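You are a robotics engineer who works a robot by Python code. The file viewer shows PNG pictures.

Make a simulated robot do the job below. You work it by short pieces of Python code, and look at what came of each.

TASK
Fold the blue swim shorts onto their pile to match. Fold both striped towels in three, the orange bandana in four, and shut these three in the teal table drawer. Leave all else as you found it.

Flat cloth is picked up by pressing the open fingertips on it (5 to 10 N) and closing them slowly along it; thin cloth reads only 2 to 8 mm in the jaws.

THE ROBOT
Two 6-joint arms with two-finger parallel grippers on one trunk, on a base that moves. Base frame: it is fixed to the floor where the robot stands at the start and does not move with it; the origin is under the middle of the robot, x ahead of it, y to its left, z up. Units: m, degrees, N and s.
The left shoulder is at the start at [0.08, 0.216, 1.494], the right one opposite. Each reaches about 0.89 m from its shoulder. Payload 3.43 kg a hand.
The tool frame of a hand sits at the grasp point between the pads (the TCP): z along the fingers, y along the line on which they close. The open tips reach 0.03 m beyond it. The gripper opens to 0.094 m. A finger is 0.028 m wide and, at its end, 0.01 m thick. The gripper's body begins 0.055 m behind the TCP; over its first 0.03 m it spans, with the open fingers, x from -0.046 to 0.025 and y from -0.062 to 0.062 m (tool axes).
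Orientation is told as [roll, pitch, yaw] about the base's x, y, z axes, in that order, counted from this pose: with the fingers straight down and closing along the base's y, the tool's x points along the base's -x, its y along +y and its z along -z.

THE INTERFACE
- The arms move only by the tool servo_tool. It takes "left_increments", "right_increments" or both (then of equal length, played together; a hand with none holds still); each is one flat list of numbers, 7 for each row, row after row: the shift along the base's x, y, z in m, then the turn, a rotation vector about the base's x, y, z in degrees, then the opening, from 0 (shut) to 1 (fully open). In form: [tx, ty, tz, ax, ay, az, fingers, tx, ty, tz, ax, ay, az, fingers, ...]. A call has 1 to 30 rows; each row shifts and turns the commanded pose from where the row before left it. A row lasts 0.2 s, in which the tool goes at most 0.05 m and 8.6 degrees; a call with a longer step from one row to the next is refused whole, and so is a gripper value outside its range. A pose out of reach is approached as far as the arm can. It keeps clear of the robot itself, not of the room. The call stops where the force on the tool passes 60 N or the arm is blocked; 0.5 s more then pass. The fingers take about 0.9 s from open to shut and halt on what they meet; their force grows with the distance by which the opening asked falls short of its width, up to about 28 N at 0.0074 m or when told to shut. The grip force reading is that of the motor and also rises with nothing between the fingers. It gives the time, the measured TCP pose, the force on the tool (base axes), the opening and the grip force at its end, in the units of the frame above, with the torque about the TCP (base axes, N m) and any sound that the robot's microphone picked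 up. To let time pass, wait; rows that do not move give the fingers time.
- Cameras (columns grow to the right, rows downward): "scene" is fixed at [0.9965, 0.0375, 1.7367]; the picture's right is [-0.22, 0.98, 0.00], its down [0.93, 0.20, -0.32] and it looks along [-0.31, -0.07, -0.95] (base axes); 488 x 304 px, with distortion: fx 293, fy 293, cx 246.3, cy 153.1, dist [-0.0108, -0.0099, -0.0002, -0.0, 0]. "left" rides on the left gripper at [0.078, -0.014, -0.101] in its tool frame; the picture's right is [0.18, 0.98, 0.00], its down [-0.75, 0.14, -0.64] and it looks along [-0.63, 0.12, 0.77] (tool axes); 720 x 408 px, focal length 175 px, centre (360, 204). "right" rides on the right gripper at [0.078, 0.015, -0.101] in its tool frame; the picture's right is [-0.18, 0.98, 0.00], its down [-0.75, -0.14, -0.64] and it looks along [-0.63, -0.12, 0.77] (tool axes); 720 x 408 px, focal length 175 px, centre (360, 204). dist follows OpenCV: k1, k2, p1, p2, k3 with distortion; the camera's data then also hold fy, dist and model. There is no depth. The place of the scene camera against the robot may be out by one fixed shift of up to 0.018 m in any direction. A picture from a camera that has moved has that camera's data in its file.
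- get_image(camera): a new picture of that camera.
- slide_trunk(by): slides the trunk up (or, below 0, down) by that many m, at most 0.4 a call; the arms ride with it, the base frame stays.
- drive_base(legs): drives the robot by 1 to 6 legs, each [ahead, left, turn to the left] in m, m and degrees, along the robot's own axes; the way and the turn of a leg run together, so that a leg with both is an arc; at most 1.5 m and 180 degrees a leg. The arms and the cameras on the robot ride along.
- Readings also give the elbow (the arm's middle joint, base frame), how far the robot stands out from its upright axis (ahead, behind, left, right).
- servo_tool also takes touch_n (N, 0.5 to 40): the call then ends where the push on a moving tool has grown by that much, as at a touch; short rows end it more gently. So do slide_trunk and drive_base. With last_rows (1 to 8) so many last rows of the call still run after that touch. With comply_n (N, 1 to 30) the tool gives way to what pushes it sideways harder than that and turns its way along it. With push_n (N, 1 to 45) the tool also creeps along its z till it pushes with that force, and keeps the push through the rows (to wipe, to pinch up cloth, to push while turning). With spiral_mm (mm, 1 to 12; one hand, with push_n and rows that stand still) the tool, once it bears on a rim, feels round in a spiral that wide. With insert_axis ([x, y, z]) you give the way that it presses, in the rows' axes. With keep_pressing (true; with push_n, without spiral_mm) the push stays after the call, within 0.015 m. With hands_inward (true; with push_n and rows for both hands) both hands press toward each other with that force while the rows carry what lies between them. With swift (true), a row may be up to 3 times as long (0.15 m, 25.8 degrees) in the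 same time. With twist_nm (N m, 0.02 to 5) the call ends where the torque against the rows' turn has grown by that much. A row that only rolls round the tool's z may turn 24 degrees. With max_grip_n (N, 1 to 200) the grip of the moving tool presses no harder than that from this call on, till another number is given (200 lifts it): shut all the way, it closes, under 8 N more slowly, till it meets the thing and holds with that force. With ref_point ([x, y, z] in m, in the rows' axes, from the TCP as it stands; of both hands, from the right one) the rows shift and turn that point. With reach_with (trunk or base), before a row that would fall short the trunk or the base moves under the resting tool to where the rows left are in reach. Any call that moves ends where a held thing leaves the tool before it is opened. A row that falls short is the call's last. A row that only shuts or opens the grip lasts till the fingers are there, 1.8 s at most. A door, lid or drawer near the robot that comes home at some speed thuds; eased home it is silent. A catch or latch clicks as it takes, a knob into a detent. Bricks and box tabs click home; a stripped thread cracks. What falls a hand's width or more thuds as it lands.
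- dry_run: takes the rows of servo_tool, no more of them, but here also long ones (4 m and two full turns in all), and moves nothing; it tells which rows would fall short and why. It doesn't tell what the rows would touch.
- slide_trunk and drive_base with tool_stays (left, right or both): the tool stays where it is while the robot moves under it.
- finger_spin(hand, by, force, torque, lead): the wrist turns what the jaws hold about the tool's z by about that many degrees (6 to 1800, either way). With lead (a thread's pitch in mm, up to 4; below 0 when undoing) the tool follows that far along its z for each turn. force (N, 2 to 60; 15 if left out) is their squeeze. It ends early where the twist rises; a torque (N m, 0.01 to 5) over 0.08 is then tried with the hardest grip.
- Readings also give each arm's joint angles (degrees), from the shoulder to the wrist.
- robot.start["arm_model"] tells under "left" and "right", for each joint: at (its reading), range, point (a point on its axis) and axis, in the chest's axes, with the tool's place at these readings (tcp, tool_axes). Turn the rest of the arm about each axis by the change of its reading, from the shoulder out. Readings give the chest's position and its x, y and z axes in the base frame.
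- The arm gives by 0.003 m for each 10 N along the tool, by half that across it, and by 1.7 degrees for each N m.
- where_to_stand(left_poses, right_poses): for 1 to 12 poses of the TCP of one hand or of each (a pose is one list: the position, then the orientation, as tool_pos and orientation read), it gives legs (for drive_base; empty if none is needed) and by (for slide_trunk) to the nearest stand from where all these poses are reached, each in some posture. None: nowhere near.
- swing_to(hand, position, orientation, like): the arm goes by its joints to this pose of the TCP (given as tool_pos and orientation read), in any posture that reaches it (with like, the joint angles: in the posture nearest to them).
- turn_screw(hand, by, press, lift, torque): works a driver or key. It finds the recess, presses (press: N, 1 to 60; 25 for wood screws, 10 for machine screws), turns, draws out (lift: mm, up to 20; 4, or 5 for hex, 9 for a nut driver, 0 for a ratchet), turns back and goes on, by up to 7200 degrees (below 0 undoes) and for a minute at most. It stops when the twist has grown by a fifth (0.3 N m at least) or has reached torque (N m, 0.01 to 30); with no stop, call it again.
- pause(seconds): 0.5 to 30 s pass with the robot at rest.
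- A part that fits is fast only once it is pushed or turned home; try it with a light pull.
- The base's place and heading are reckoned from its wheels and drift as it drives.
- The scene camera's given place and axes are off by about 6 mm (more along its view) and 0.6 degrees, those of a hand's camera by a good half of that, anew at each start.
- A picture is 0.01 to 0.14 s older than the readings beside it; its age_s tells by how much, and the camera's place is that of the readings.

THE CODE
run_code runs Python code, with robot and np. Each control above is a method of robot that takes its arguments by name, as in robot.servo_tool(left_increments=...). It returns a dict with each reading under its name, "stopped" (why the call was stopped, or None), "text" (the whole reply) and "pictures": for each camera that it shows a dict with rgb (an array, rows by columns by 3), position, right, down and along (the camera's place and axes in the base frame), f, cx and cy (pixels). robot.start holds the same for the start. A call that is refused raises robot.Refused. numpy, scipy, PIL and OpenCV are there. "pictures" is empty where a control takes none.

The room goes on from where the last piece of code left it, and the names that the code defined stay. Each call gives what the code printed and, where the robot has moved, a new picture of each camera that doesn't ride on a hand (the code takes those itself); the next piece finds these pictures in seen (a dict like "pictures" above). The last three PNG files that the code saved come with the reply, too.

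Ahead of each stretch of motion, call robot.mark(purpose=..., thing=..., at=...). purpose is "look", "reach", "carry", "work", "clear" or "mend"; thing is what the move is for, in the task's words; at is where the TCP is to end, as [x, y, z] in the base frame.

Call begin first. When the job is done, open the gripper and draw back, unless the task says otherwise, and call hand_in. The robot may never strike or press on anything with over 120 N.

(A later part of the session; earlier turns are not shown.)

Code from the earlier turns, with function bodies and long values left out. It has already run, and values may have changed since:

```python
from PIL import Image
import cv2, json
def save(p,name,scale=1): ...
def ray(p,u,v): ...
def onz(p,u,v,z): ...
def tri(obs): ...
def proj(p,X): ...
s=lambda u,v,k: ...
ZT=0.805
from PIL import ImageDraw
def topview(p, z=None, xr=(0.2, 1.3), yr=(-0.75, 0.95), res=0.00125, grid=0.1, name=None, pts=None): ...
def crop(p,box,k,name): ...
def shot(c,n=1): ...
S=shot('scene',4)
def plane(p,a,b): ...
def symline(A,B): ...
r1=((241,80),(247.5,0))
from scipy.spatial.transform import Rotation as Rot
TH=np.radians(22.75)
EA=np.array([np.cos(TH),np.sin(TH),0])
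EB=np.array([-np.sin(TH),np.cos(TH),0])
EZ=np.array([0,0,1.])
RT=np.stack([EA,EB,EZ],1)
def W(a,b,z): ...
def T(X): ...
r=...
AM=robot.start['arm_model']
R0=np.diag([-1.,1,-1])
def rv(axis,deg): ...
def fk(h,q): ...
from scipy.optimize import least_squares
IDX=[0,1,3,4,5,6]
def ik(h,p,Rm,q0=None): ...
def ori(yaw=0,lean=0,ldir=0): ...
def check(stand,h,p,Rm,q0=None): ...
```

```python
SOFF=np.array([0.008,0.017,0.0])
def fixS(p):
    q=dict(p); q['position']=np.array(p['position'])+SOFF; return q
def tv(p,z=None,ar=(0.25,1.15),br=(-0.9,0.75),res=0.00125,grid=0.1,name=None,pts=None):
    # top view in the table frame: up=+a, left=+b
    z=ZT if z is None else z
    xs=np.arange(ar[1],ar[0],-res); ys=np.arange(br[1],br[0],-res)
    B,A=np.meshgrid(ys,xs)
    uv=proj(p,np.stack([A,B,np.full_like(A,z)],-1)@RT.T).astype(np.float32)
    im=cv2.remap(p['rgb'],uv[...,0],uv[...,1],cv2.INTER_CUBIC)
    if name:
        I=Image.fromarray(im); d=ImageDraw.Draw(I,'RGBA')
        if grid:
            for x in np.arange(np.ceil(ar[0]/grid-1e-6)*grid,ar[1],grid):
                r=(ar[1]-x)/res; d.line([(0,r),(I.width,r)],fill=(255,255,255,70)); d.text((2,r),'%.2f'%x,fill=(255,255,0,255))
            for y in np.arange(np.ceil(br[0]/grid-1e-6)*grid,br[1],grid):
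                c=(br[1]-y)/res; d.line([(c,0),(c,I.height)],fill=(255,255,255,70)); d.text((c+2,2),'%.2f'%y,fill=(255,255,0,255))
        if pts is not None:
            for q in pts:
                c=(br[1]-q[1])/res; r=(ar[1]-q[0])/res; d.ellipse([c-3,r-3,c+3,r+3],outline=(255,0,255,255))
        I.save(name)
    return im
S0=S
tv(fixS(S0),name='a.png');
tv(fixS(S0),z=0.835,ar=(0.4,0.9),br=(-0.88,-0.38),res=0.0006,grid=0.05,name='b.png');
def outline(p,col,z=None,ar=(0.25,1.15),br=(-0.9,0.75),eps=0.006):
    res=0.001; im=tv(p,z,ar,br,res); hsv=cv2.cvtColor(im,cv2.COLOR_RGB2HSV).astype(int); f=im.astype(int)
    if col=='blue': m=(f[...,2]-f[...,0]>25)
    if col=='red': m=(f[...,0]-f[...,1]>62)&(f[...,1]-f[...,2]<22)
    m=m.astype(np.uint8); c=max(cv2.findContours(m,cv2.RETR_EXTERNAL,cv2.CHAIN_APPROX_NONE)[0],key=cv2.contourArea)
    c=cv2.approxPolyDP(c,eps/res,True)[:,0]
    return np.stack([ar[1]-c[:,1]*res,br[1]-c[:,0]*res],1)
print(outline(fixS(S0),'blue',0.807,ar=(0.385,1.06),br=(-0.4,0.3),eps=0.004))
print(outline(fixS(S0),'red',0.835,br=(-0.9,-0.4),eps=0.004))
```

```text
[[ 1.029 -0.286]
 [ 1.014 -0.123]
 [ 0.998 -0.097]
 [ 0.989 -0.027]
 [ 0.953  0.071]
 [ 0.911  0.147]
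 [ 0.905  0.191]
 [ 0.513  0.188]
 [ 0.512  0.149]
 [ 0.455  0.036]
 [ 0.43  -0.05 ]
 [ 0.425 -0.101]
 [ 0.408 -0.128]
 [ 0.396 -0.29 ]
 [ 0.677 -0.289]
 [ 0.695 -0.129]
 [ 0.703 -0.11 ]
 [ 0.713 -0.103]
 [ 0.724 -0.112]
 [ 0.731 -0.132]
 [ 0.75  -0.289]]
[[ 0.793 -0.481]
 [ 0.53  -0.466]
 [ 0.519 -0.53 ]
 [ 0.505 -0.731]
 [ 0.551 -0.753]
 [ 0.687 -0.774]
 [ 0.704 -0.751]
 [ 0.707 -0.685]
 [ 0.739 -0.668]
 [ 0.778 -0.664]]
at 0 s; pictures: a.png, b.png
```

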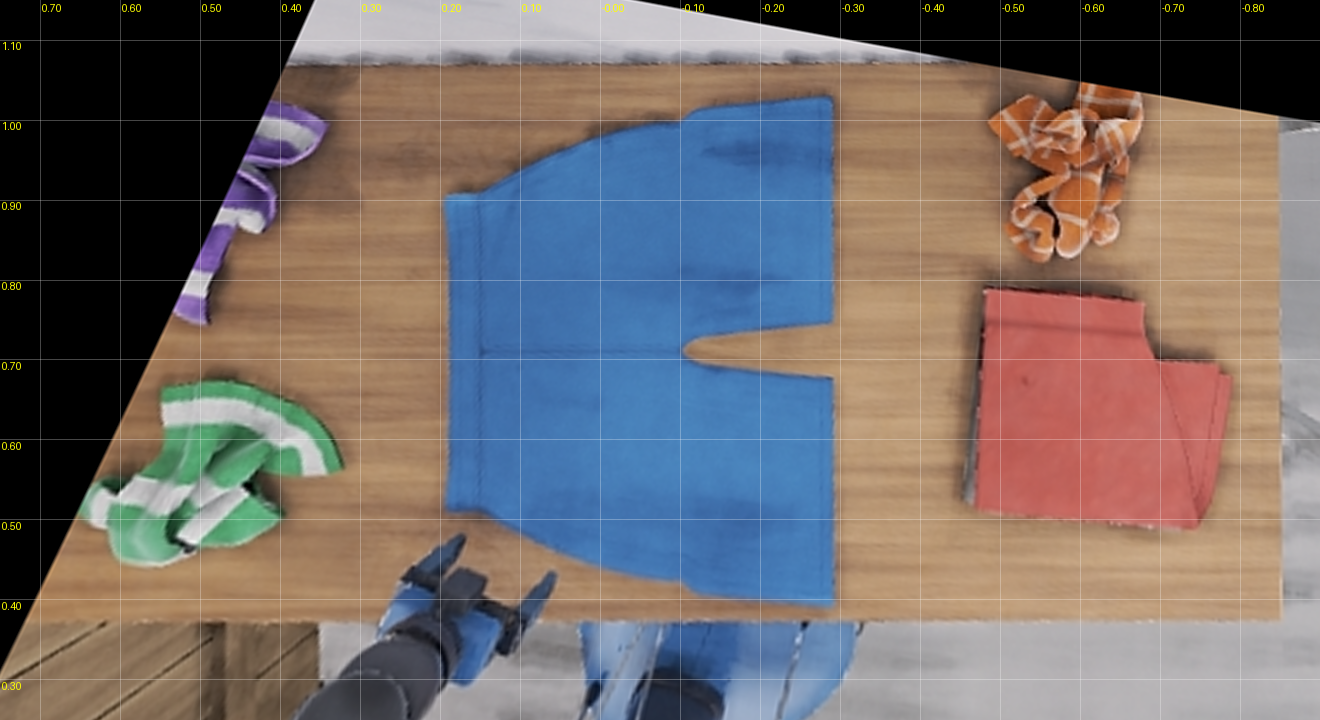

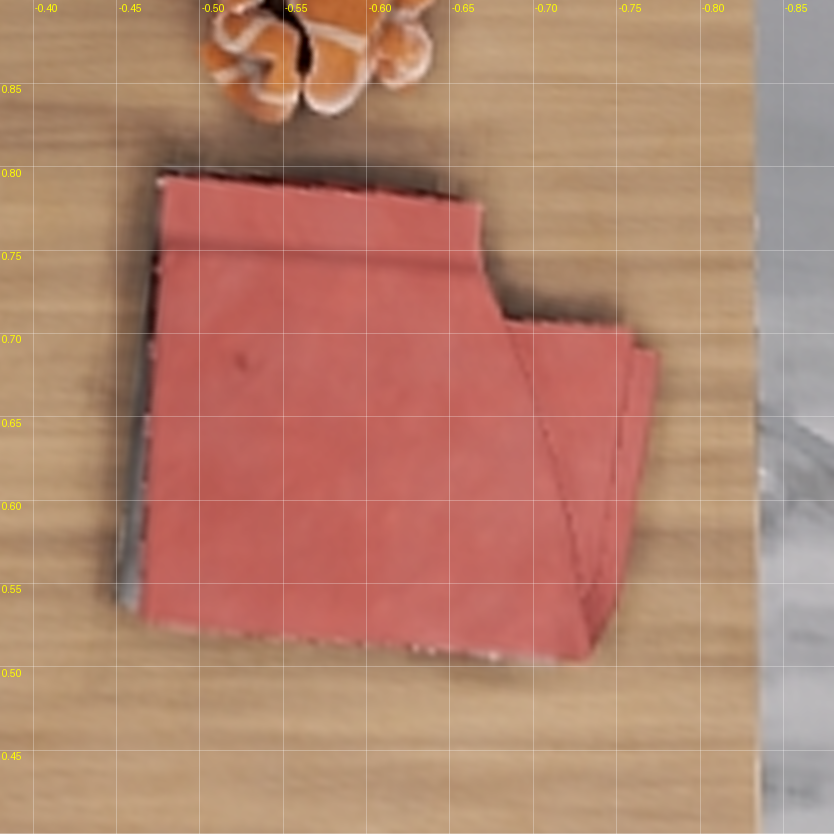

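```python
ST=dict(robot.start)
def upd(r):
    for k,v in r.items():
        if k not in('pictures',): ST[k]=v
    return r
def pose(h):
    e=ST[h+'_orientation']; return T(ST[h+'_tool_pos']), RT.T@Rot.from_euler('xyz',e,degrees=True).as_matrix()@R0
def base():
    x,y,hd=ST['robot x, y, heading']; t=T([x,y,0]); return np.array([t[0],t[1],hd-np.degrees(TH),ST['chest position'][2]])
def rep():
    print('t',ST['time_s'],'stopped:',ST['stopped'],'base',base().round(3))
    for h in('left','right'):
        p,Rm=pose(h); print(' ',h,p.round(4),'z',Rm[:,2].round(2),'y',Rm[:,1].round(2),'F',T(ST[h+'_contact_force']).round(1),'w',ST[h+'_grip_width'],'g',ST[h+'_finger_force'],'q',np.round(ST[h+'_joint angles']))
    for l in ST['text'].split('\n'):
        if not any(l.startswith(k) for k in('left_','right_','time_s','trunk','robot x','stands','chest')): print('  >',l)
GR={'left':1.0,'right':1.0}
def rows(L=None,R=None,step=0.04,ang=8.0,nmin=1):
    # waypoints: (pos, Rm or None, opening in m or None) in the table frame
    hs={h:w for h,w in(('left',L),('right',R)) if w is not None}
    cur={h:(*pose(h),GR[h]) for h in hs}; out={h:[] for h in hs}
    for i in range(max(len(w) for w in hs.values())):
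        nx={};n=nmin
        for h,w in hs.items():
            p0,Ra,g0=cur[h]; wp=w[i] if i<len(w) and w[i] is not None else (None,)
            wp=tuple(wp)+(None,)*(3-len(wp))
            p1=p0 if wp[0] is None else np.array(wp[0],float); Rb=Ra if wp[1] is None else wp[1]; g1=g0 if wp[2] is None else min(1,wp[2]/0.094)
            w_=np.degrees(Rot.from_matrix(Rb@Ra.T).as_rotvec()); nx[h]=(p1,Rb,g1,w_)
            n=max(n,int(np.ceil(np.linalg.norm(p1-p0)/step-1e-6)),int(np.ceil(np.linalg.norm(w_)/ang-1e-6)))
        for h in hs:
            p0,Ra,g0=cur[h];p1,Rb,g1,w_=nx[h]
            for k in range(n): out[h].append(list(RT@(p1-p0)/n)+list(RT@w_/n)+[g0+(g1-g0)*(k+1)/n])
            cur[h]=(p1,Rb,g1)
    return out
def flat(o,i=0,j=None): return {h+'_increments':[float(x) for r in v[i:j] for x in r] for h,v in o.items()}
def play(o,quiet=False,**kw):
    n=len(next(iter(o.values())))
    for i in range(0,n,30):
        r=upd(robot.servo_tool(**flat(o,i,i+30),**kw))
        for h,v in o.items(): GR[h]=v[min(i+29,n-1)][6]
        if r['stopped']: break
    if not quiet: rep()
    return r
def move(L=None,R=None,step=0.04,ang=8.0,nmin=1,quiet=False,**kw): return play(rows(L,R,step,ang,nmin),quiet,**kw)
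def dry(L=None,R=None,**kw):
    o=rows(L,R,**kw); print(len(next(iter(o.values()))),'rows'); print(robot.dry_run(**flat(o,0,30))['text'])
def drive(a,b,hd,**kw):
    a0,b0,h0,_=base(); th=np.radians(hd-h0); d=rv(EZ,-h0)[:2,:2]@np.array([a-a0,b-b0])
    if abs(th)>1e-3: d=np.linalg.solve(np.array([[np.sin(th),-(1-np.cos(th))],[1-np.cos(th),np.sin(th)]])/th,d)
    r=upd(robot.drive_base(legs=[[float(d[0]),float(d[1]),float(hd-h0)]],**kw)); rep(); return r
def trunk(z,**kw):
    r=upd(robot.slide_trunk(by=float(z-base()[3]),**kw)); rep(); return r
def mark(purpose,thing,p): robot.mark(purpose=purpose,thing=thing,at=[float(x) for x in W(*p)])
def sim(st,L=None,R=None):
    for h,w in(('left',L),('right',R)):
        if w is None: continue
        q=None
        for wp in w:
            q,e,pts=check(st,h,wp[0],wp[1],q); print(h,np.round(wp[0],3),q.round(0),'err',round(e,4),'elbow',pts[3].round(2))
for st in [(0.22,-0.07,15,1.24),(0.22,-0.07,12,1.25)]:
    print(st)
    sim(st,[((0.868,0.17,0.83),ori(-90)),((0.868,0.17,0.90),ori(-90)),((0.71,0.17,0.95),ori(-90,15))],[((0.992,-0.27,0.83),ori(90)),((0.98,-0.27,0.90),ori(90)),((0.71,-0.27,1.0),ori(90,15))])
```

```text
(0.22, -0.07, 15, 1.24)
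left [0.868 0.17  0.83 ] [-14.  52.   0.  43.   0. -95. -91.] err 0.0 elbow [0.55 0.16 1.04]
left [0.868 0.17  0.9  ] [ -14.   53.    0.   53.    0. -106.  -91.] err 0.0 elbow [0.55 0.16 1.05]
left [0.71 0.17 0.95] [ -13.   20.    0.  118.    1. -115.  -91.] err 0.0332 elbow [0.4  0.16 0.91]
right [ 0.992 -0.27   0.83 ] [ 16.  56.   0.  35.  -0. -91. -91.] err 0.0 elbow [ 0.67 -0.26  1.07]
right [ 0.98 -0.27  0.9 ] [  16.   53.    0.   53.   -0. -106.  -91.] err 0.0 elbow [ 0.66 -0.26  1.05]
right [ 0.71 -0.27  1.  ] [  17.    2.    0.  146.    1. -115.  -92.] err 0.0761 elbow [ 0.41 -0.26  0.88]
(0.22, -0.07, 12, 1.25)
left [0.868 0.17  0.83 ] [-11.  48.   0.  48.   0. -96. -91.] err 0.0 elbow [0.55 0.16 1.04]
left [0.868 0.17  0.9  ] [ -11.   50.    0.   58.    0. -107.  -91.] err 0.0 elbow [0.55 0.16 1.05]
left [0.71 0.17 0.95] [ -10.   17.    0.  120.    1. -115.  -91.] err 0.0309 elbow [0.4  0.16 0.92]
right [ 0.992 -0.27   0.83 ] [ 12.  65.   0.  13.  -0. -79. -91.] err 0.0 elbow [ 0.69 -0.27  1.13]
right [ 0.98 -0.27  0.9 ] [  13.   55.    0.   47.   -0. -102.  -91.] err 0.0 elbow [ 0.66 -0.27  1.07]
right [ 0.71 -0.27  1.  ] [  13.    4.    0.  143.    0. -115.  -91.] err 0.07 elbow [ 0.4  -0.27  0.89]
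at 0 s; pictures: none, as the robot has not moved
```

```python
mark('reach','blue swim shorts',(0.992,-0.27,0.835))
drive(0.22,-0.07,14)
print(ST['stands out'])
```

```text
t 2.7 stopped: None base [ 0.212 -0.071 14.35   1.494]
  left [0.5917 0.2839 0.9685] z [ 0.  0. -1.] y [-0.25  0.97 -0.  ] F [-0.8  1.   0.4] w 0.094 g 0.0 q [   5.    4.    0.  100.    0. -104.   -5.]
  right [ 0.6586 -0.1801  1.0165] z [ 0.  0. -1.] y [-0.25  0.97  0.  ] F [ 1.1 -0.1 -0.4] w 0.094 g 0.1 q [   0.   -3.    0.  116.    0. -113.    0.]
[0.5, 0.35, 0.36, 0.35]
at 3 s; pictures: scene
```

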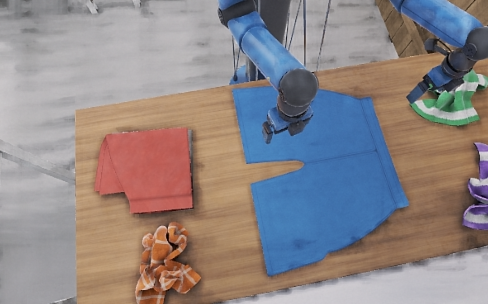

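```python
Lw=[((0.825,0.17,0.99),ori(-90),0.05)];Rw=[((0.945,-0.268,0.99),ori(90),0.05)]
dry(Lw,Rw)
move(Lw,Rw)
trunk(base()[3]-0.095)
trunk(1.23,tool_stays='both')
PL=shot('left');PR=shot('right')
save(PL,'a.png',2);save(PR,'b.png',2)
im1=tv(PL,0.807,ar=(0.6,1.12),br=(-0.05,0.35),res=0.0006,grid=0.05,name='l.png');im2=tv(PR,0.807,ar=(0.6,1.12),br=(-0.42,-0.02),res=0.0006,grid=0.05,name='r.png')
def cat(names,out):
    I=[Image.open(n) for n in names];O=Image.new('RGB',(sum(i.width for i in I),max(i.height for i in I)));x=0
    for i in I:O.paste(i,(x,0));x+=i.width
    O.save(out)
cat(['l.png','r.png'],'c.png')
import os
os.remove('l.png');os.remove('r.png')
```

```text
14 rows
every row is in reach
t 6.1 stopped: None base [ 0.213 -0.071 14.35   1.494]
  left [0.8257 0.1698 0.9892] z [-0.    0.01 -1.  ] y [ 1.  0. -0.] F [0.1 1.  0. ] w 0.05 g 0.0 q [-13.  43.   0.  43.  -0. -86. -91.]
  right [ 0.9464 -0.2679  0.9893] z [ 0. -0. -1.] y [-1. -0.  0.] F [-0.3  0.2  0.9] w 0.05 g 0.1 q [ 15.  48.   0.  33.  -0. -81. -91.]
  > left joints allow a turn about the tool's z of: [80.0, -260.0]
  > right joints allow a turn about the tool's z of: [260.0, -80.0]
t 7.8 stopped: None base [ 0.213 -0.071 14.35   1.399]
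  left [0.8263 0.17   0.8943] z [-0.    0.01 -1.  ] y [ 1.  0. -0.] F [-1.3  0.2  1.4] w 0.05 g 0.1 q [-13.  43.   0.  42.  -0. -86. -91.]
  right [ 0.9462 -0.2679  0.8946] z [-0. -0. -1.] y [-1.  0. -0.] F [ 0.5 -2.4  1.1] w 0.05 g 0.0 q [ 15.  48.   0.  33.  -0. -81. -91.]
t 11.0 stopped: None base [ 0.213 -0.071 14.35   1.23 ]
  left [0.8268 0.1703 0.8943] z [-0.    0.01 -1.  ] y [ 1.  0. -0.] F [-1.   0.6  0.6] w 0.05 g 0.0 q [ -13.   46.    0.   69.   -0. -114.  -91.]
  right [ 0.9467 -0.2675  0.8953] z [-0. -0. -1.] y [-1.  0. -0.] F [ 1.3 -0.6  1.9] w 0.05 g 0.1 q [  15.   48.    0.   64.   -0. -112.  -91.]
at 11 s; pictures: scene, a.png, b.png, c.png
```

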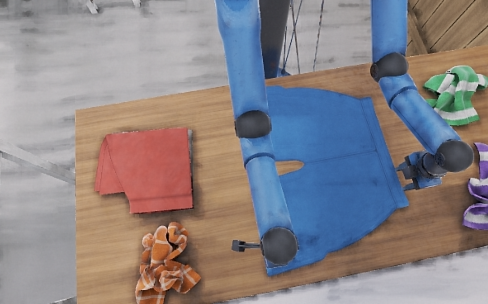

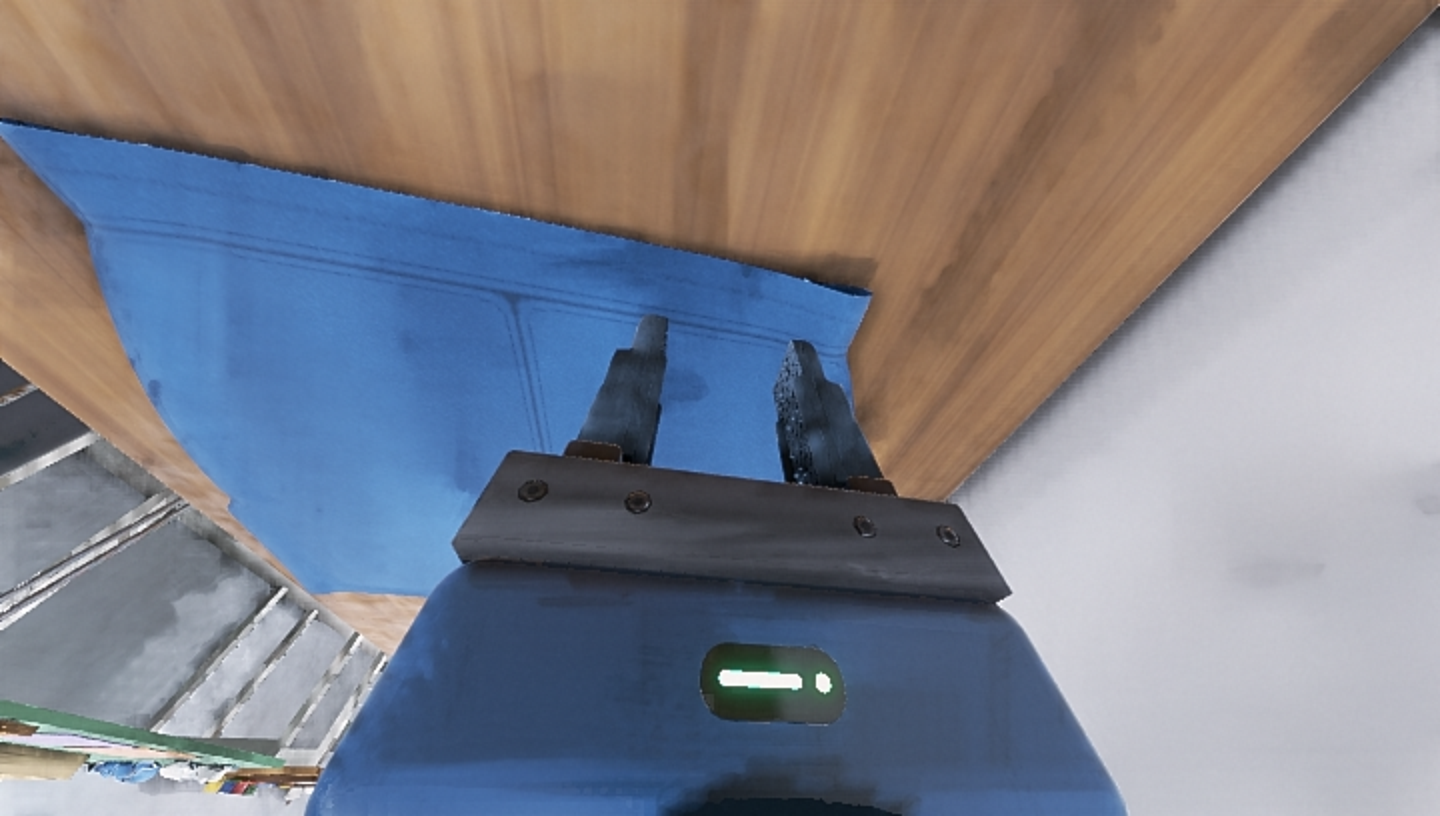

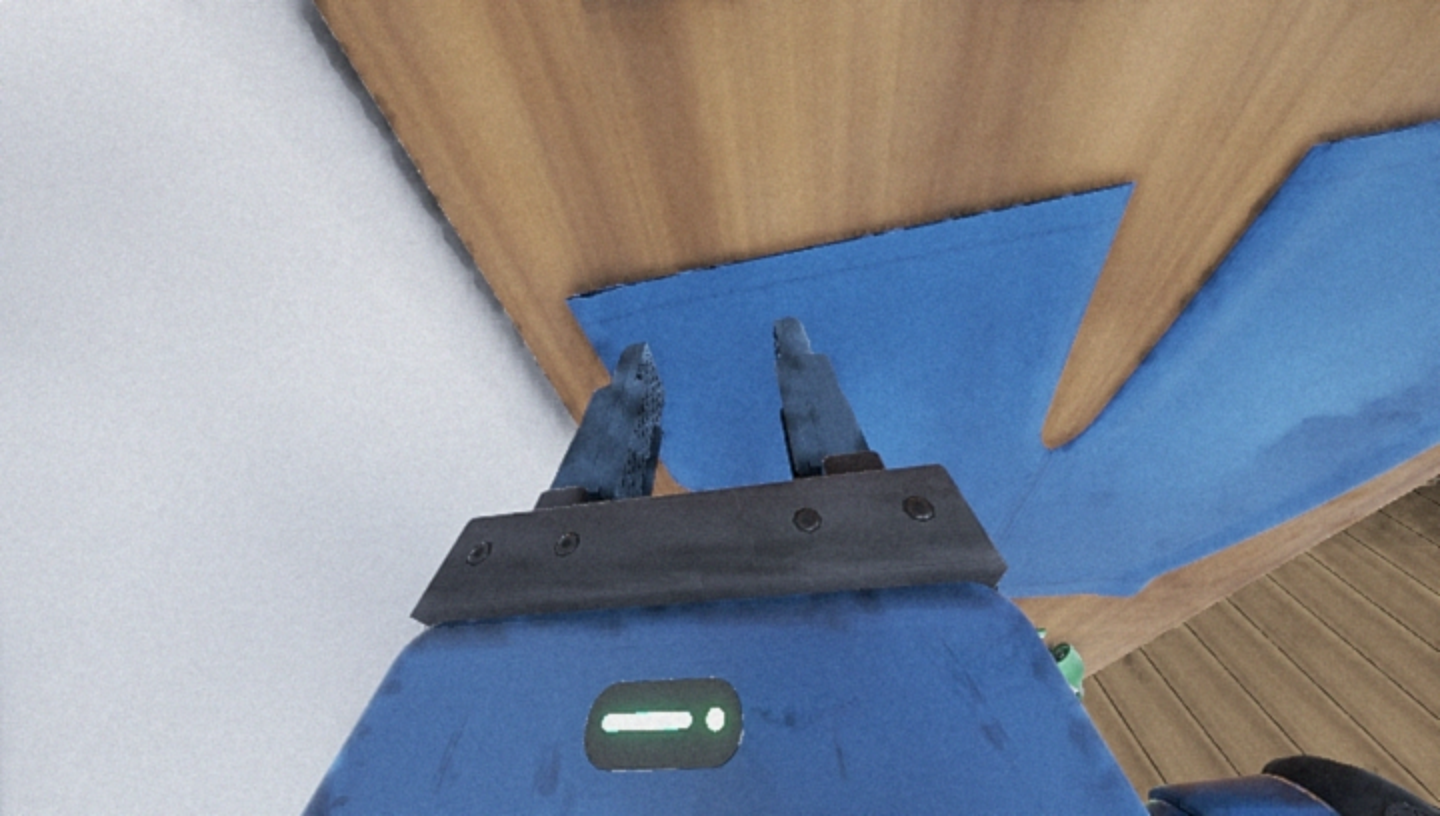

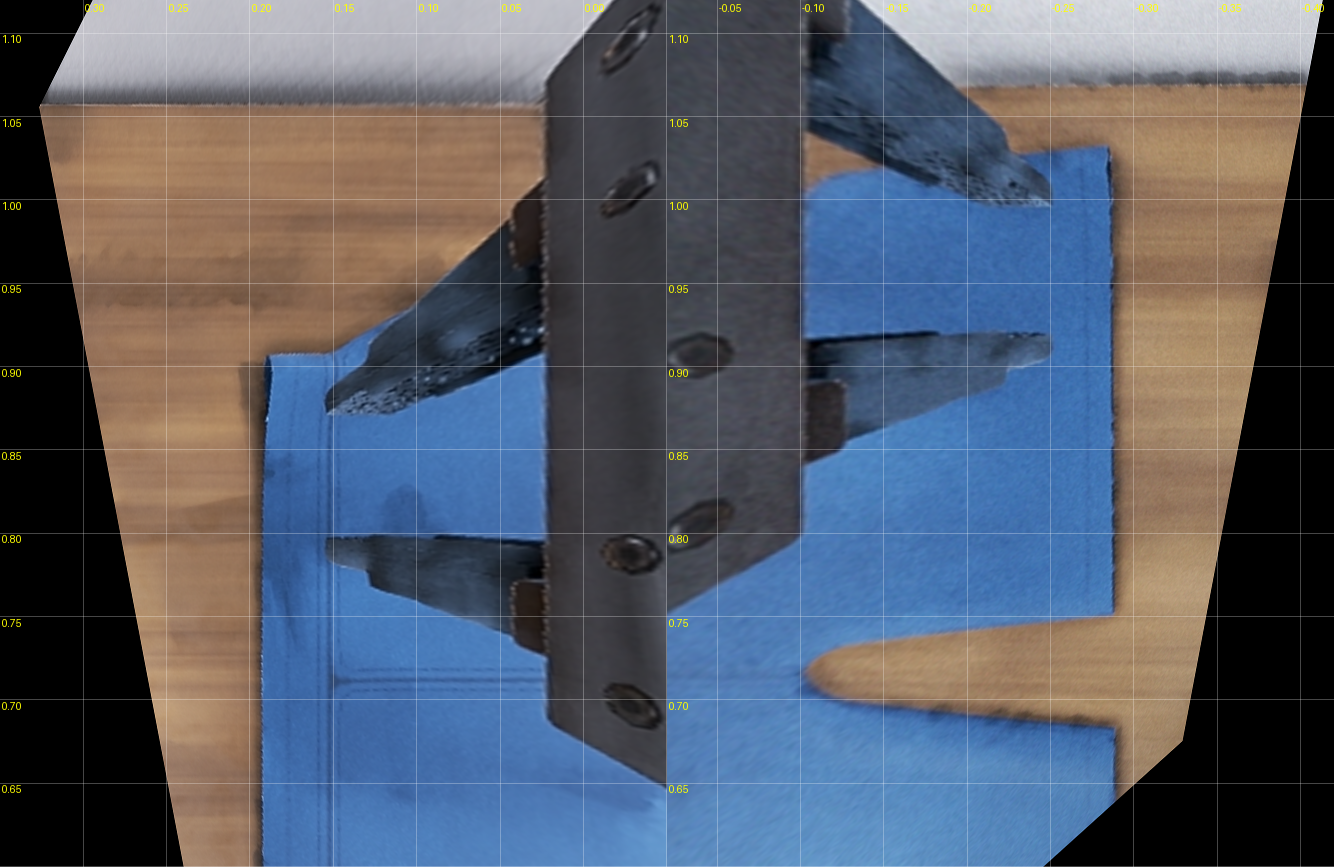

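```python
move([((0.868,0.169,0.847),ori(-90),0.05)],[((0.992,-0.268,0.847),ori(90),0.05)],step=0.025)
r=move([(None,)],[(None,)],nmin=7,push_n=7)
```

```text
t 12.2 stopped: None base [ 0.213 -0.071 14.35   1.23 ]
  left [0.8675 0.1687 0.8465] z [-0. -0. -1.] y [ 1. -0. -0.] F [ 0.   0.9 -0.1] w 0.05 g 0.0 q [-13.  53.   0.  46.   0. -99. -91.]
  right [ 0.992  -0.2685  0.8461] z [-0. -0. -1.] y [-1.  0.  0.] F [-1.  -0.7  1.5] w 0.05 g 0.1 q [ 15.  59.   0.  33.  -0. -92. -91.]
  > left joints allow a turn about the tool's z of: [80.0, -260.0]
  > right joints allow a turn about the tool's z of: [260.0, -80.0]
t 14.0 stopped: None base [ 0.213 -0.071 14.35   1.23 ]
  left [0.8676 0.1689 0.8336] z [-0. -0. -1.] y [ 1. -0. -0.] F [-0.4  1.1  6.2] w 0.05 g 0.0 q [-13.  53.   0.  44.   0. -96. -91.]
  right [ 0.9914 -0.2687  0.8372] z [-0. -0. -1.] y [-1.  0. -0.] F [1.2 0.6 2.6] w 0.05 g 0.1 q [ 15.  59.   0.  31.  -0. -90. -91.]
  > left joints allow a turn about the tool's z of: [80.0, -260.0]
  > right joints allow a turn about the tool's z of: [260.0, -80.0]
at 14 s; pictures: scene
```

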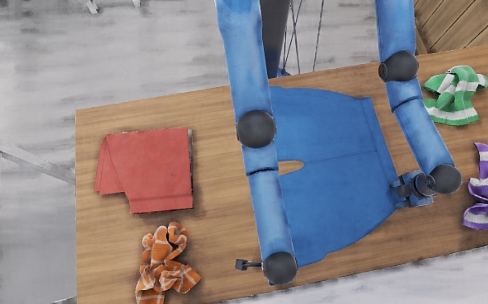

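```python
def pinch(hs,w0,n=8,force=8,pre=4,shift=None,**kw):
    # hs: hands; shift: dict hand -> table-frame shift spread over the closing rows
    o={}
    for h in hs:
        g=GR[h]; d=RT@np.array((shift or {}).get(h,(0,0,0)),float)/n
        o[h]=[[0,0,0,0,0,0,g]]*pre+[list(d)+[0,0,0,g*(1-(k+1)/n)] for k in range(n)]+[[0,0,0,0,0,0,0]]*2
    return play(o,push_n=force,**kw)
pinch(['left','right'],0.05,pre=5,shift={'left':(-0.022,0,0),'right':(-0.022,0,0)})
def both(name='a.png',k=1):
    global PL,PR
    PL=shot('left');PR=shot('right')
    Image.fromarray(np.vstack([PL['rgb'],PR['rgb']])).resize((int(720*k),int(816*k)),Image.BICUBIC).save(name)
both(k=1.5)
```

```text
t 17.3 stopped: None base [ 0.213 -0.071 14.35   1.23 ]
  left [0.8466 0.1677 0.8345] z [ 0.01 -0.   -1.  ] y [ 1.   -0.01  0.01] F [ 3.7 -2.6  8.7] w 0.0076 g 25.3 q [ -13.   47.    0.   56.    0. -102.  -91.]
  right [ 0.9708 -0.2681  0.8321] z [ 0.01  0.   -1.  ] y [-1.   -0.   -0.01] F [3.9 0.8 8. ] w 0.0108 g 27.9 q [ 15.  52.   0.  46.   0. -97. -91.]
  > left joints allow a turn about the tool's z of: [80.0, -260.0]
  > right joints allow a turn about the tool's z of: [260.0, -80.0]
at 17 s; pictures: scene, a.png
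```

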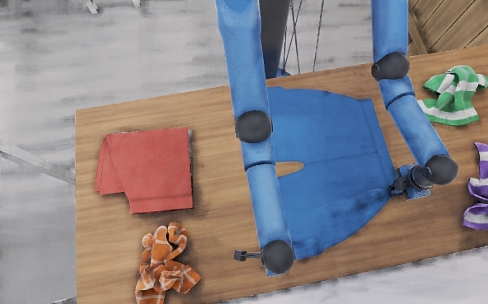

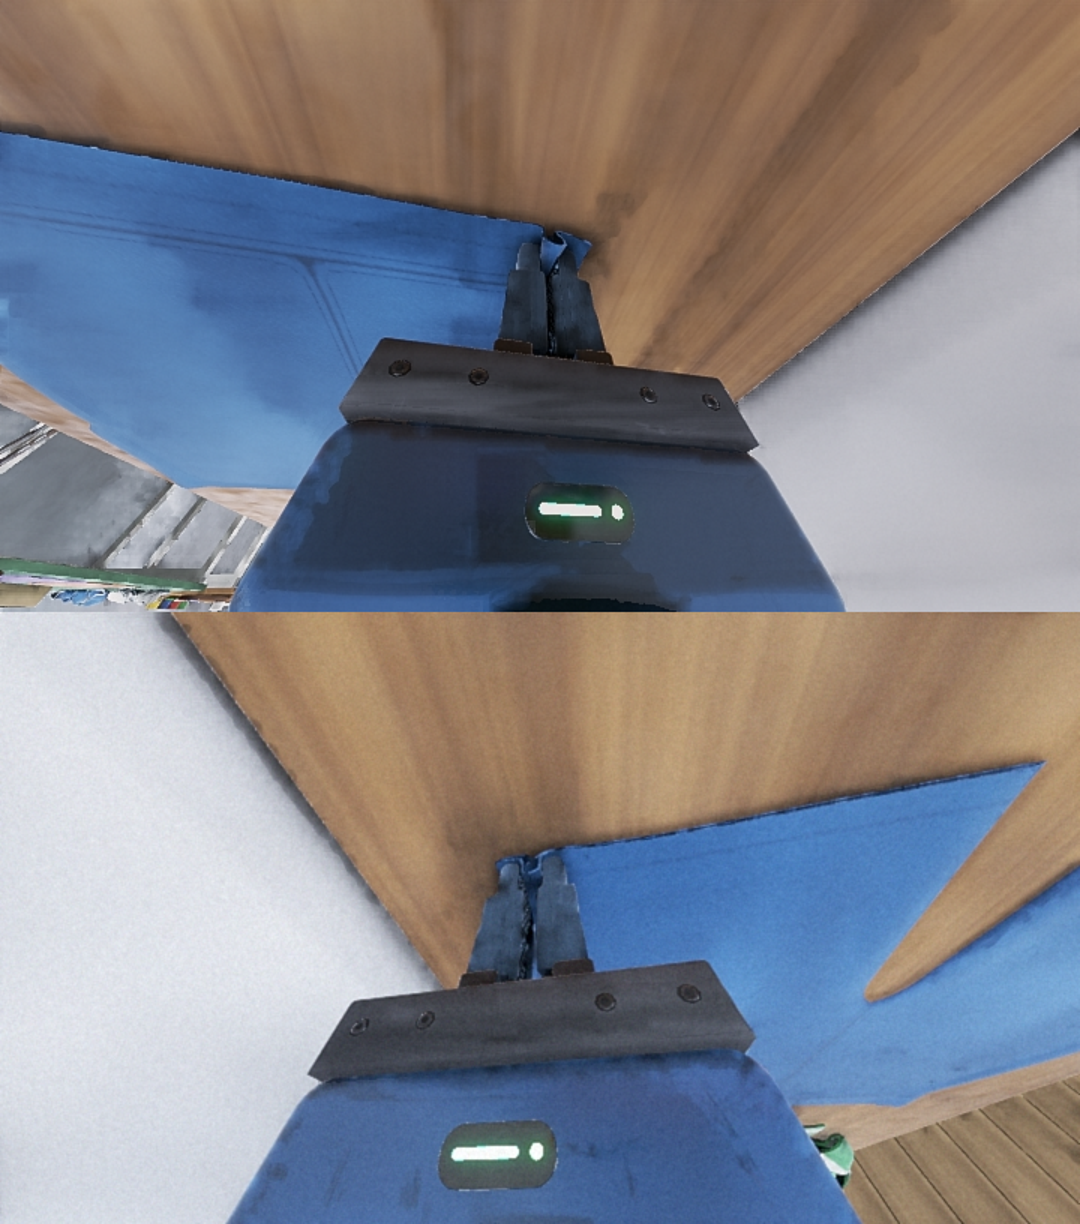

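```python
ZT=0.800
def tip(p,Rm,w=None): return (np.array(p,float)-0.03*Rm[:,2],Rm,w)
Lw=[tip((0.838,0.169,0.835),ori(-90,8)),tip((0.80,0.169,0.88),ori(-90,28))]
Rw=[tip((0.945,-0.268,0.86),ori(90,8)),tip((0.86,-0.268,0.94),ori(90,28))]
sim(base(),Lw,Rw)
mark('work','blue swim shorts',(0.446,-0.268,0.84))
move(Lw,Rw,step=0.025,ang=6)
a,b,hd,_=base()
drive(a-0.16,b,hd)
both(k=1.3)
```

```text
left [0.834 0.169 0.865] [ -13.   40.    0.   73.    0. -105.  -91.] err 0.0 elbow [0.5  0.16 0.98]
left [0.786 0.169 0.906] [ -13.   24.    0.  105.    1. -101.  -91.] err 0.0 elbow [0.42 0.16 0.92]
right [ 0.941 -0.268  0.89 ] [  15.   42.    0.   75.    0. -109.  -91.] err 0.0 elbow [ 0.61 -0.26  0.98]
right [ 0.846 -0.268  0.966] [  15.   25.    0.  118.    1. -115.  -91.] err 0.0 elbow [ 0.53 -0.26  0.92]
t 19.4 stopped: None base [ 0.213 -0.071 14.35   1.23 ]
  left [0.784  0.1689 0.903 ] z [ 0.46  0.   -0.89] y [0.89 0.   0.46] F [1.2 0.6 0.1] w 0.0058 g 19.2 q [ -13.   24.    0.  105.    1. -102.  -91.]
  right [ 0.8444 -0.2681  0.9616] z [ 0.46  0.   -0.89] y [-0.89  0.   -0.46] F [ 0.9 -0.5  0.6] w 0.0101 g 28.1 q [  15.   24.    0.  118.    1. -115.  -91.]
  > left joints allow a turn about the tool's z of: [80.0, -260.0]
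  > right joints allow a turn about the tool's z of: [260.0, -80.0]
t 21.5 stopped: None base [ 0.05 -0.07 14.05  1.23]
  left [0.6226 0.1685 0.9025] z [ 0.46 -0.   -0.89] y [ 0.89 -0.    0.46] F [0.1 1.9 0.8] w 0.0058 g 19.6 q [ -13.   24.    0.  105.    1. -102.  -91.]
  right [ 0.6825 -0.2687  0.9613] z [ 0.46  0.   -0.89] y [-0.89  0.   -0.46] F [-0.7 -0.7  0.5] w 0.0101 g 27.9 q [  16.   24.    0.  118.    1. -115.  -91.]
at 22 s; pictures: scene, a.png
```

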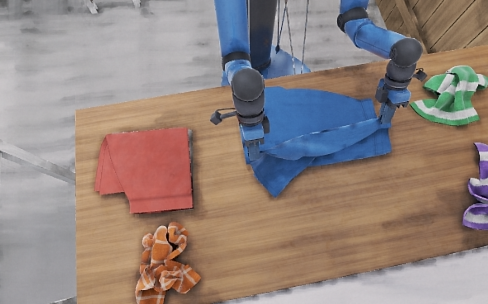

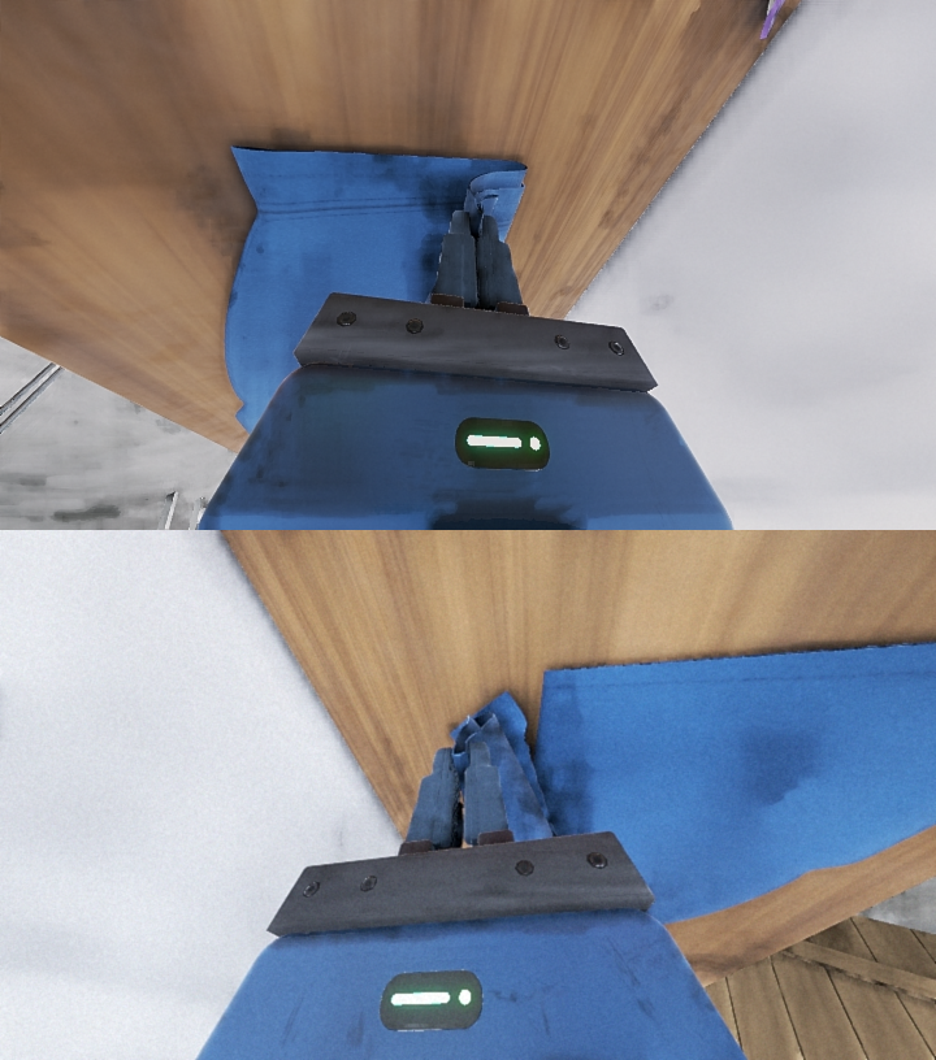

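```python
Lw=[tip((0.615,0.169,0.865),ori(-90,30)),tip((0.598,0.169,0.845),ori(-90,30)),tip((0.586,0.169,0.822),ori(-90,30))]
Rw=[tip((0.58,-0.268,0.905),ori(90,30)),tip((0.50,-0.268,0.865),ori(90,30)),tip((0.461,-0.268,0.822),ori(90,30))]
sim(base(),Lw,Rw)
move(Lw,Rw,step=0.025,ang=6)
both(k=1.3)
def sv(name='b.png',z=None,ar=(0.3,1.1),br=(-0.9,0.6),res=0.00125,grid=0.1,pts=None):
    global S
    S=fixS(shot('scene',2)); tv(S,z,ar,br,res,grid,name,pts)
sv(ar=(0.3,0.9),br=(-0.45,0.35),res=0.0007,grid=0.05,z=0.807)
```

```text
left [0.6   0.169 0.891] [-13.  19.   0. 110.   1. -99. -91.] err 0.0 elbow [0.23 0.16 0.9 ]
left [0.583 0.169 0.871] [-13.  15.   0. 112.   1. -97. -91.] err 0.0 elbow [0.2  0.16 0.89]
left [0.571 0.169 0.848] [-13.  11.   0. 112.   1. -93. -91.] err 0.0 elbow [0.18 0.16 0.88]
right [ 0.565 -0.268  0.931] [  16.    5.    0.  139.    1. -114.  -91.] err 0.0 elbow [ 0.25 -0.26  0.87]
right [ 0.485 -0.268  0.891] [  16.  -12.    0.  147.    1. -106.  -92.] err 0.0075 elbow [ 0.14 -0.26  0.87]
right [ 0.446 -0.268  0.848] [ 17. -25.   0. 147.   2. -92. -93.] err 0.0053 elbow [ 0.06 -0.25  0.89]
t 24.3 stopped: None base [ 0.05 -0.07 14.05  1.23]
  left [0.5834 0.1692 0.8714] z [ 0.5  -0.   -0.86] y [ 0.86 -0.    0.5 ] F [0.6 2.1 0.1] w 0.0058 g 19.6 q [-12.  15.   0. 112.   1. -97. -91.]
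  right [ 0.506  -0.2683  0.9001] z [ 0.5   0.   -0.87] y [-0.87  0.   -0.5 ] F [ 1.2 -0.8  1.1] w 0.0097 g 27.3 q [  16.   -8.    0.  147.    1. -108.  -92.]
  > right hand out of reach, approached as far as the arm can: row 9 (row 9: joint 3 at its end (1 is at the shoulder); short by 0.023 m and 0.0 degrees)
  > left joints allow a turn about the tool's z of: [80.0, -260.0]
  > right joints allow a turn about the tool's z of: [260.0, -80.0]
at 24 s; pictures: scene, a.png, b.png
```

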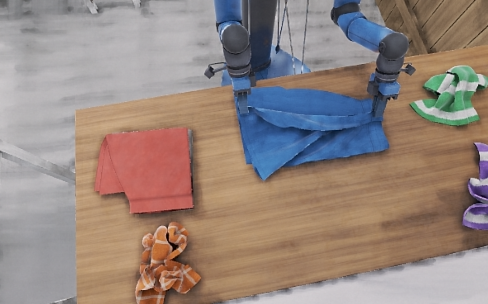

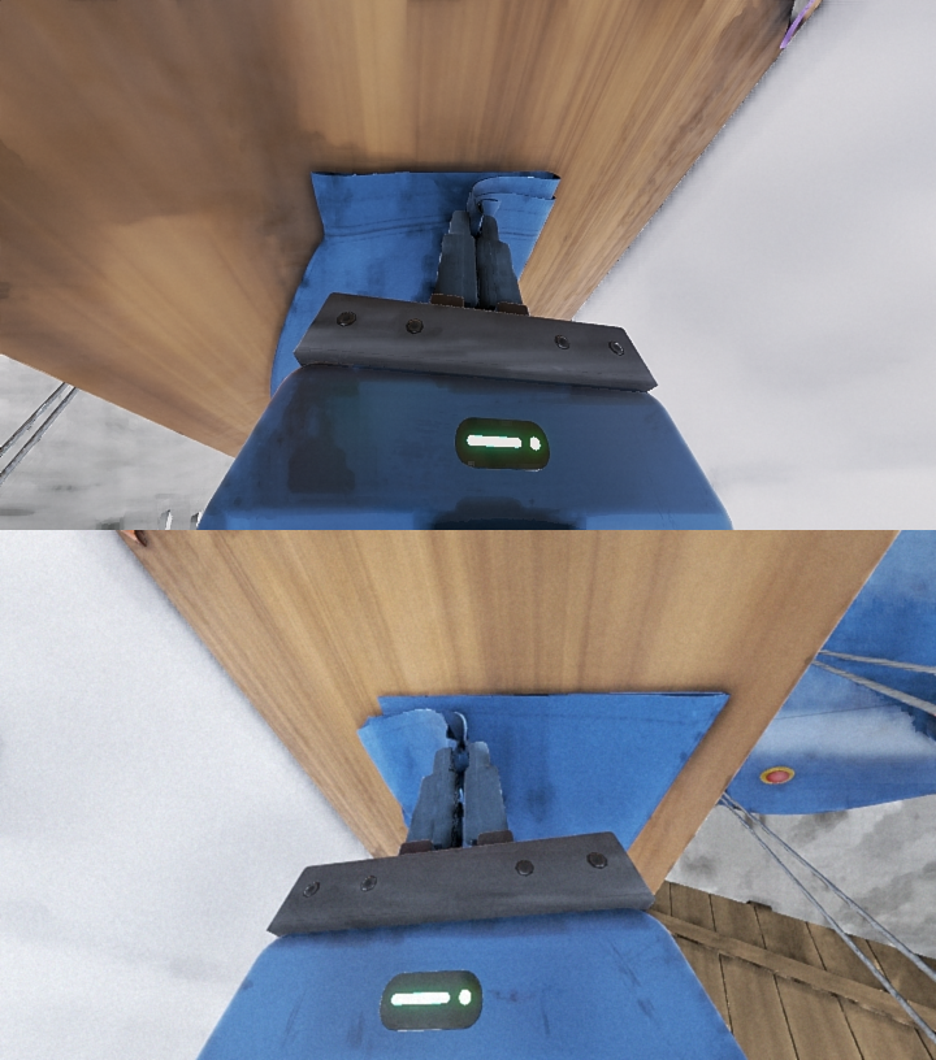

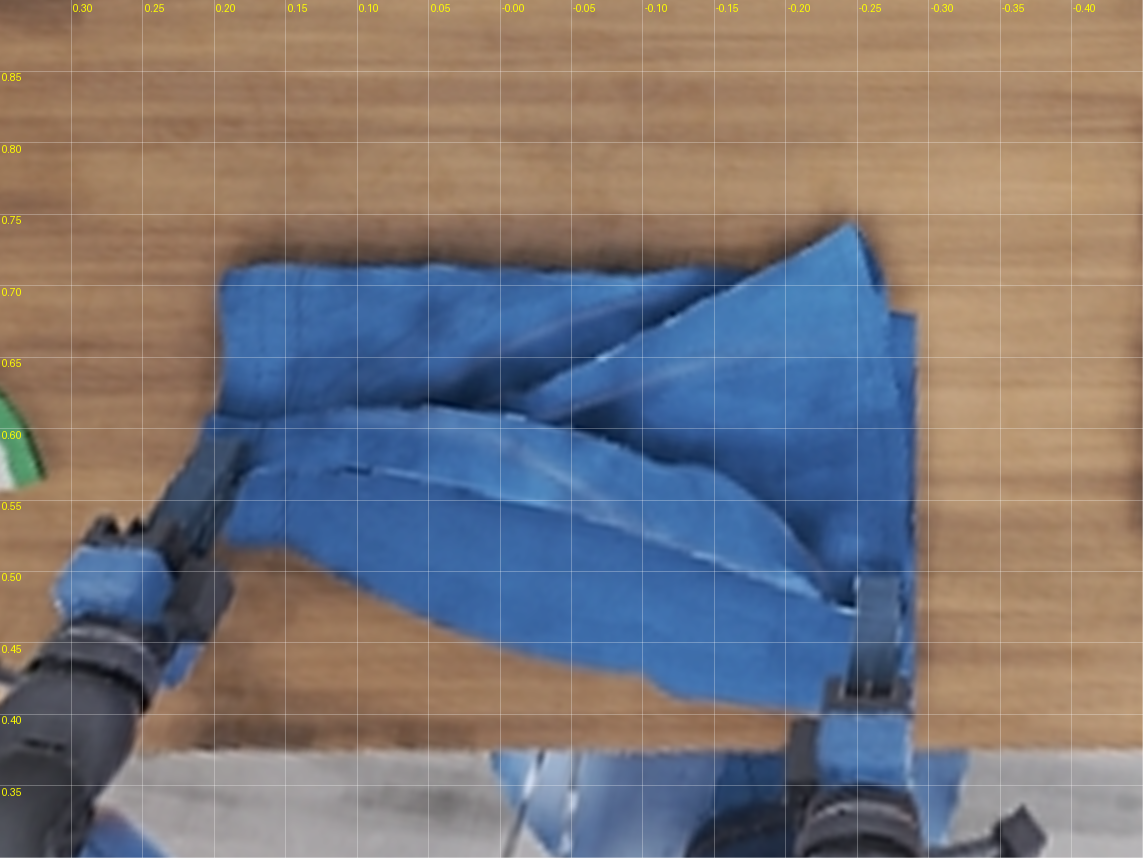

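```python
trunk(1.42,tool_stays='both')
Lw=[tip((0.590,0.169,0.835),ori(-90,34)),tip((0.583,0.169,0.822),ori(-90,36))]
Rw=[tip((0.485,-0.270,0.852),ori(90,34)),tip((0.455,-0.272,0.822),ori(90,36))]
sim(base(),Lw,Rw)
move(Lw,Rw,step=0.02,ang=6)
both(k=1.3)
sv(ar=(0.3,0.9),br=(-0.45,0.35),res=0.0007,grid=0.05,z=0.807)
```

```text
t 27.6 stopped: None base [ 0.05 -0.07 14.05  1.42]
  left [0.5832 0.1685 0.8703] z [ 0.5  -0.   -0.87] y [ 0.87 -0.    0.5 ] F [1.7 0.9 0.1] w 0.0058 g 19.7 q [-13.   8.   0.  86.   1. -63. -92.]
  right [ 0.5062 -0.2678  0.9   ] z [ 0.5   0.   -0.87] y [-0.87  0.   -0.5 ] F [0.4 1.  0.4] w 0.0097 g 27.2 q [ 16. -21.   0. 120.   1. -68. -92.]
left [0.573 0.169 0.86 ] [-13.   5.   0.  86.   1. -57. -92.] err 0.0 elbow [0.14 0.16 1.06]
left [0.565 0.169 0.846] [-12.   3.   0.  85.   1. -52. -92.] err 0.0 elbow [0.13 0.16 1.06]
right [ 0.468 -0.27   0.877] [ 18. -29.   0. 119.   2. -56. -94.] err 0.0 elbow [ 0.04 -0.25  1.08]
right [ 0.437 -0.272  0.846] [ 19. -34.   0. 115.   4. -45. -97.] err 0.0 elbow [ 0.01 -0.24  1.1 ]
t 29.1 stopped: None base [ 0.05 -0.07 14.05  1.42]
  left [0.5711 0.1692 0.8564] z [ 0.57  0.01 -0.82] y [ 0.82 -0.    0.57] F [1.3 0.8 1.4] w 0.0058 g 19.9 q [-13.   4.   0.  86.   1. -56. -92.]
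  right [ 0.4678 -0.2703  0.8775] z [ 0.56 -0.   -0.83] y [-0.83 -0.   -0.56] F [2.1 0.7 1.1] w 0.0097 g 27.2 q [ 18. -29.   0. 119.   2. -56. -94.]
  > right hand out of reach, approached as far as the arm can: row 4 (row 4: the arm would meet the robot's body; short by 0.015 m and 1.0 degrees)
  > left joints allow a turn about the tool's z of: [80.0, -260.0]
  > right joints allow a turn about the tool's z of: [260.0, -70.0]
at 29 s; pictures: scene, a.png, b.png
```

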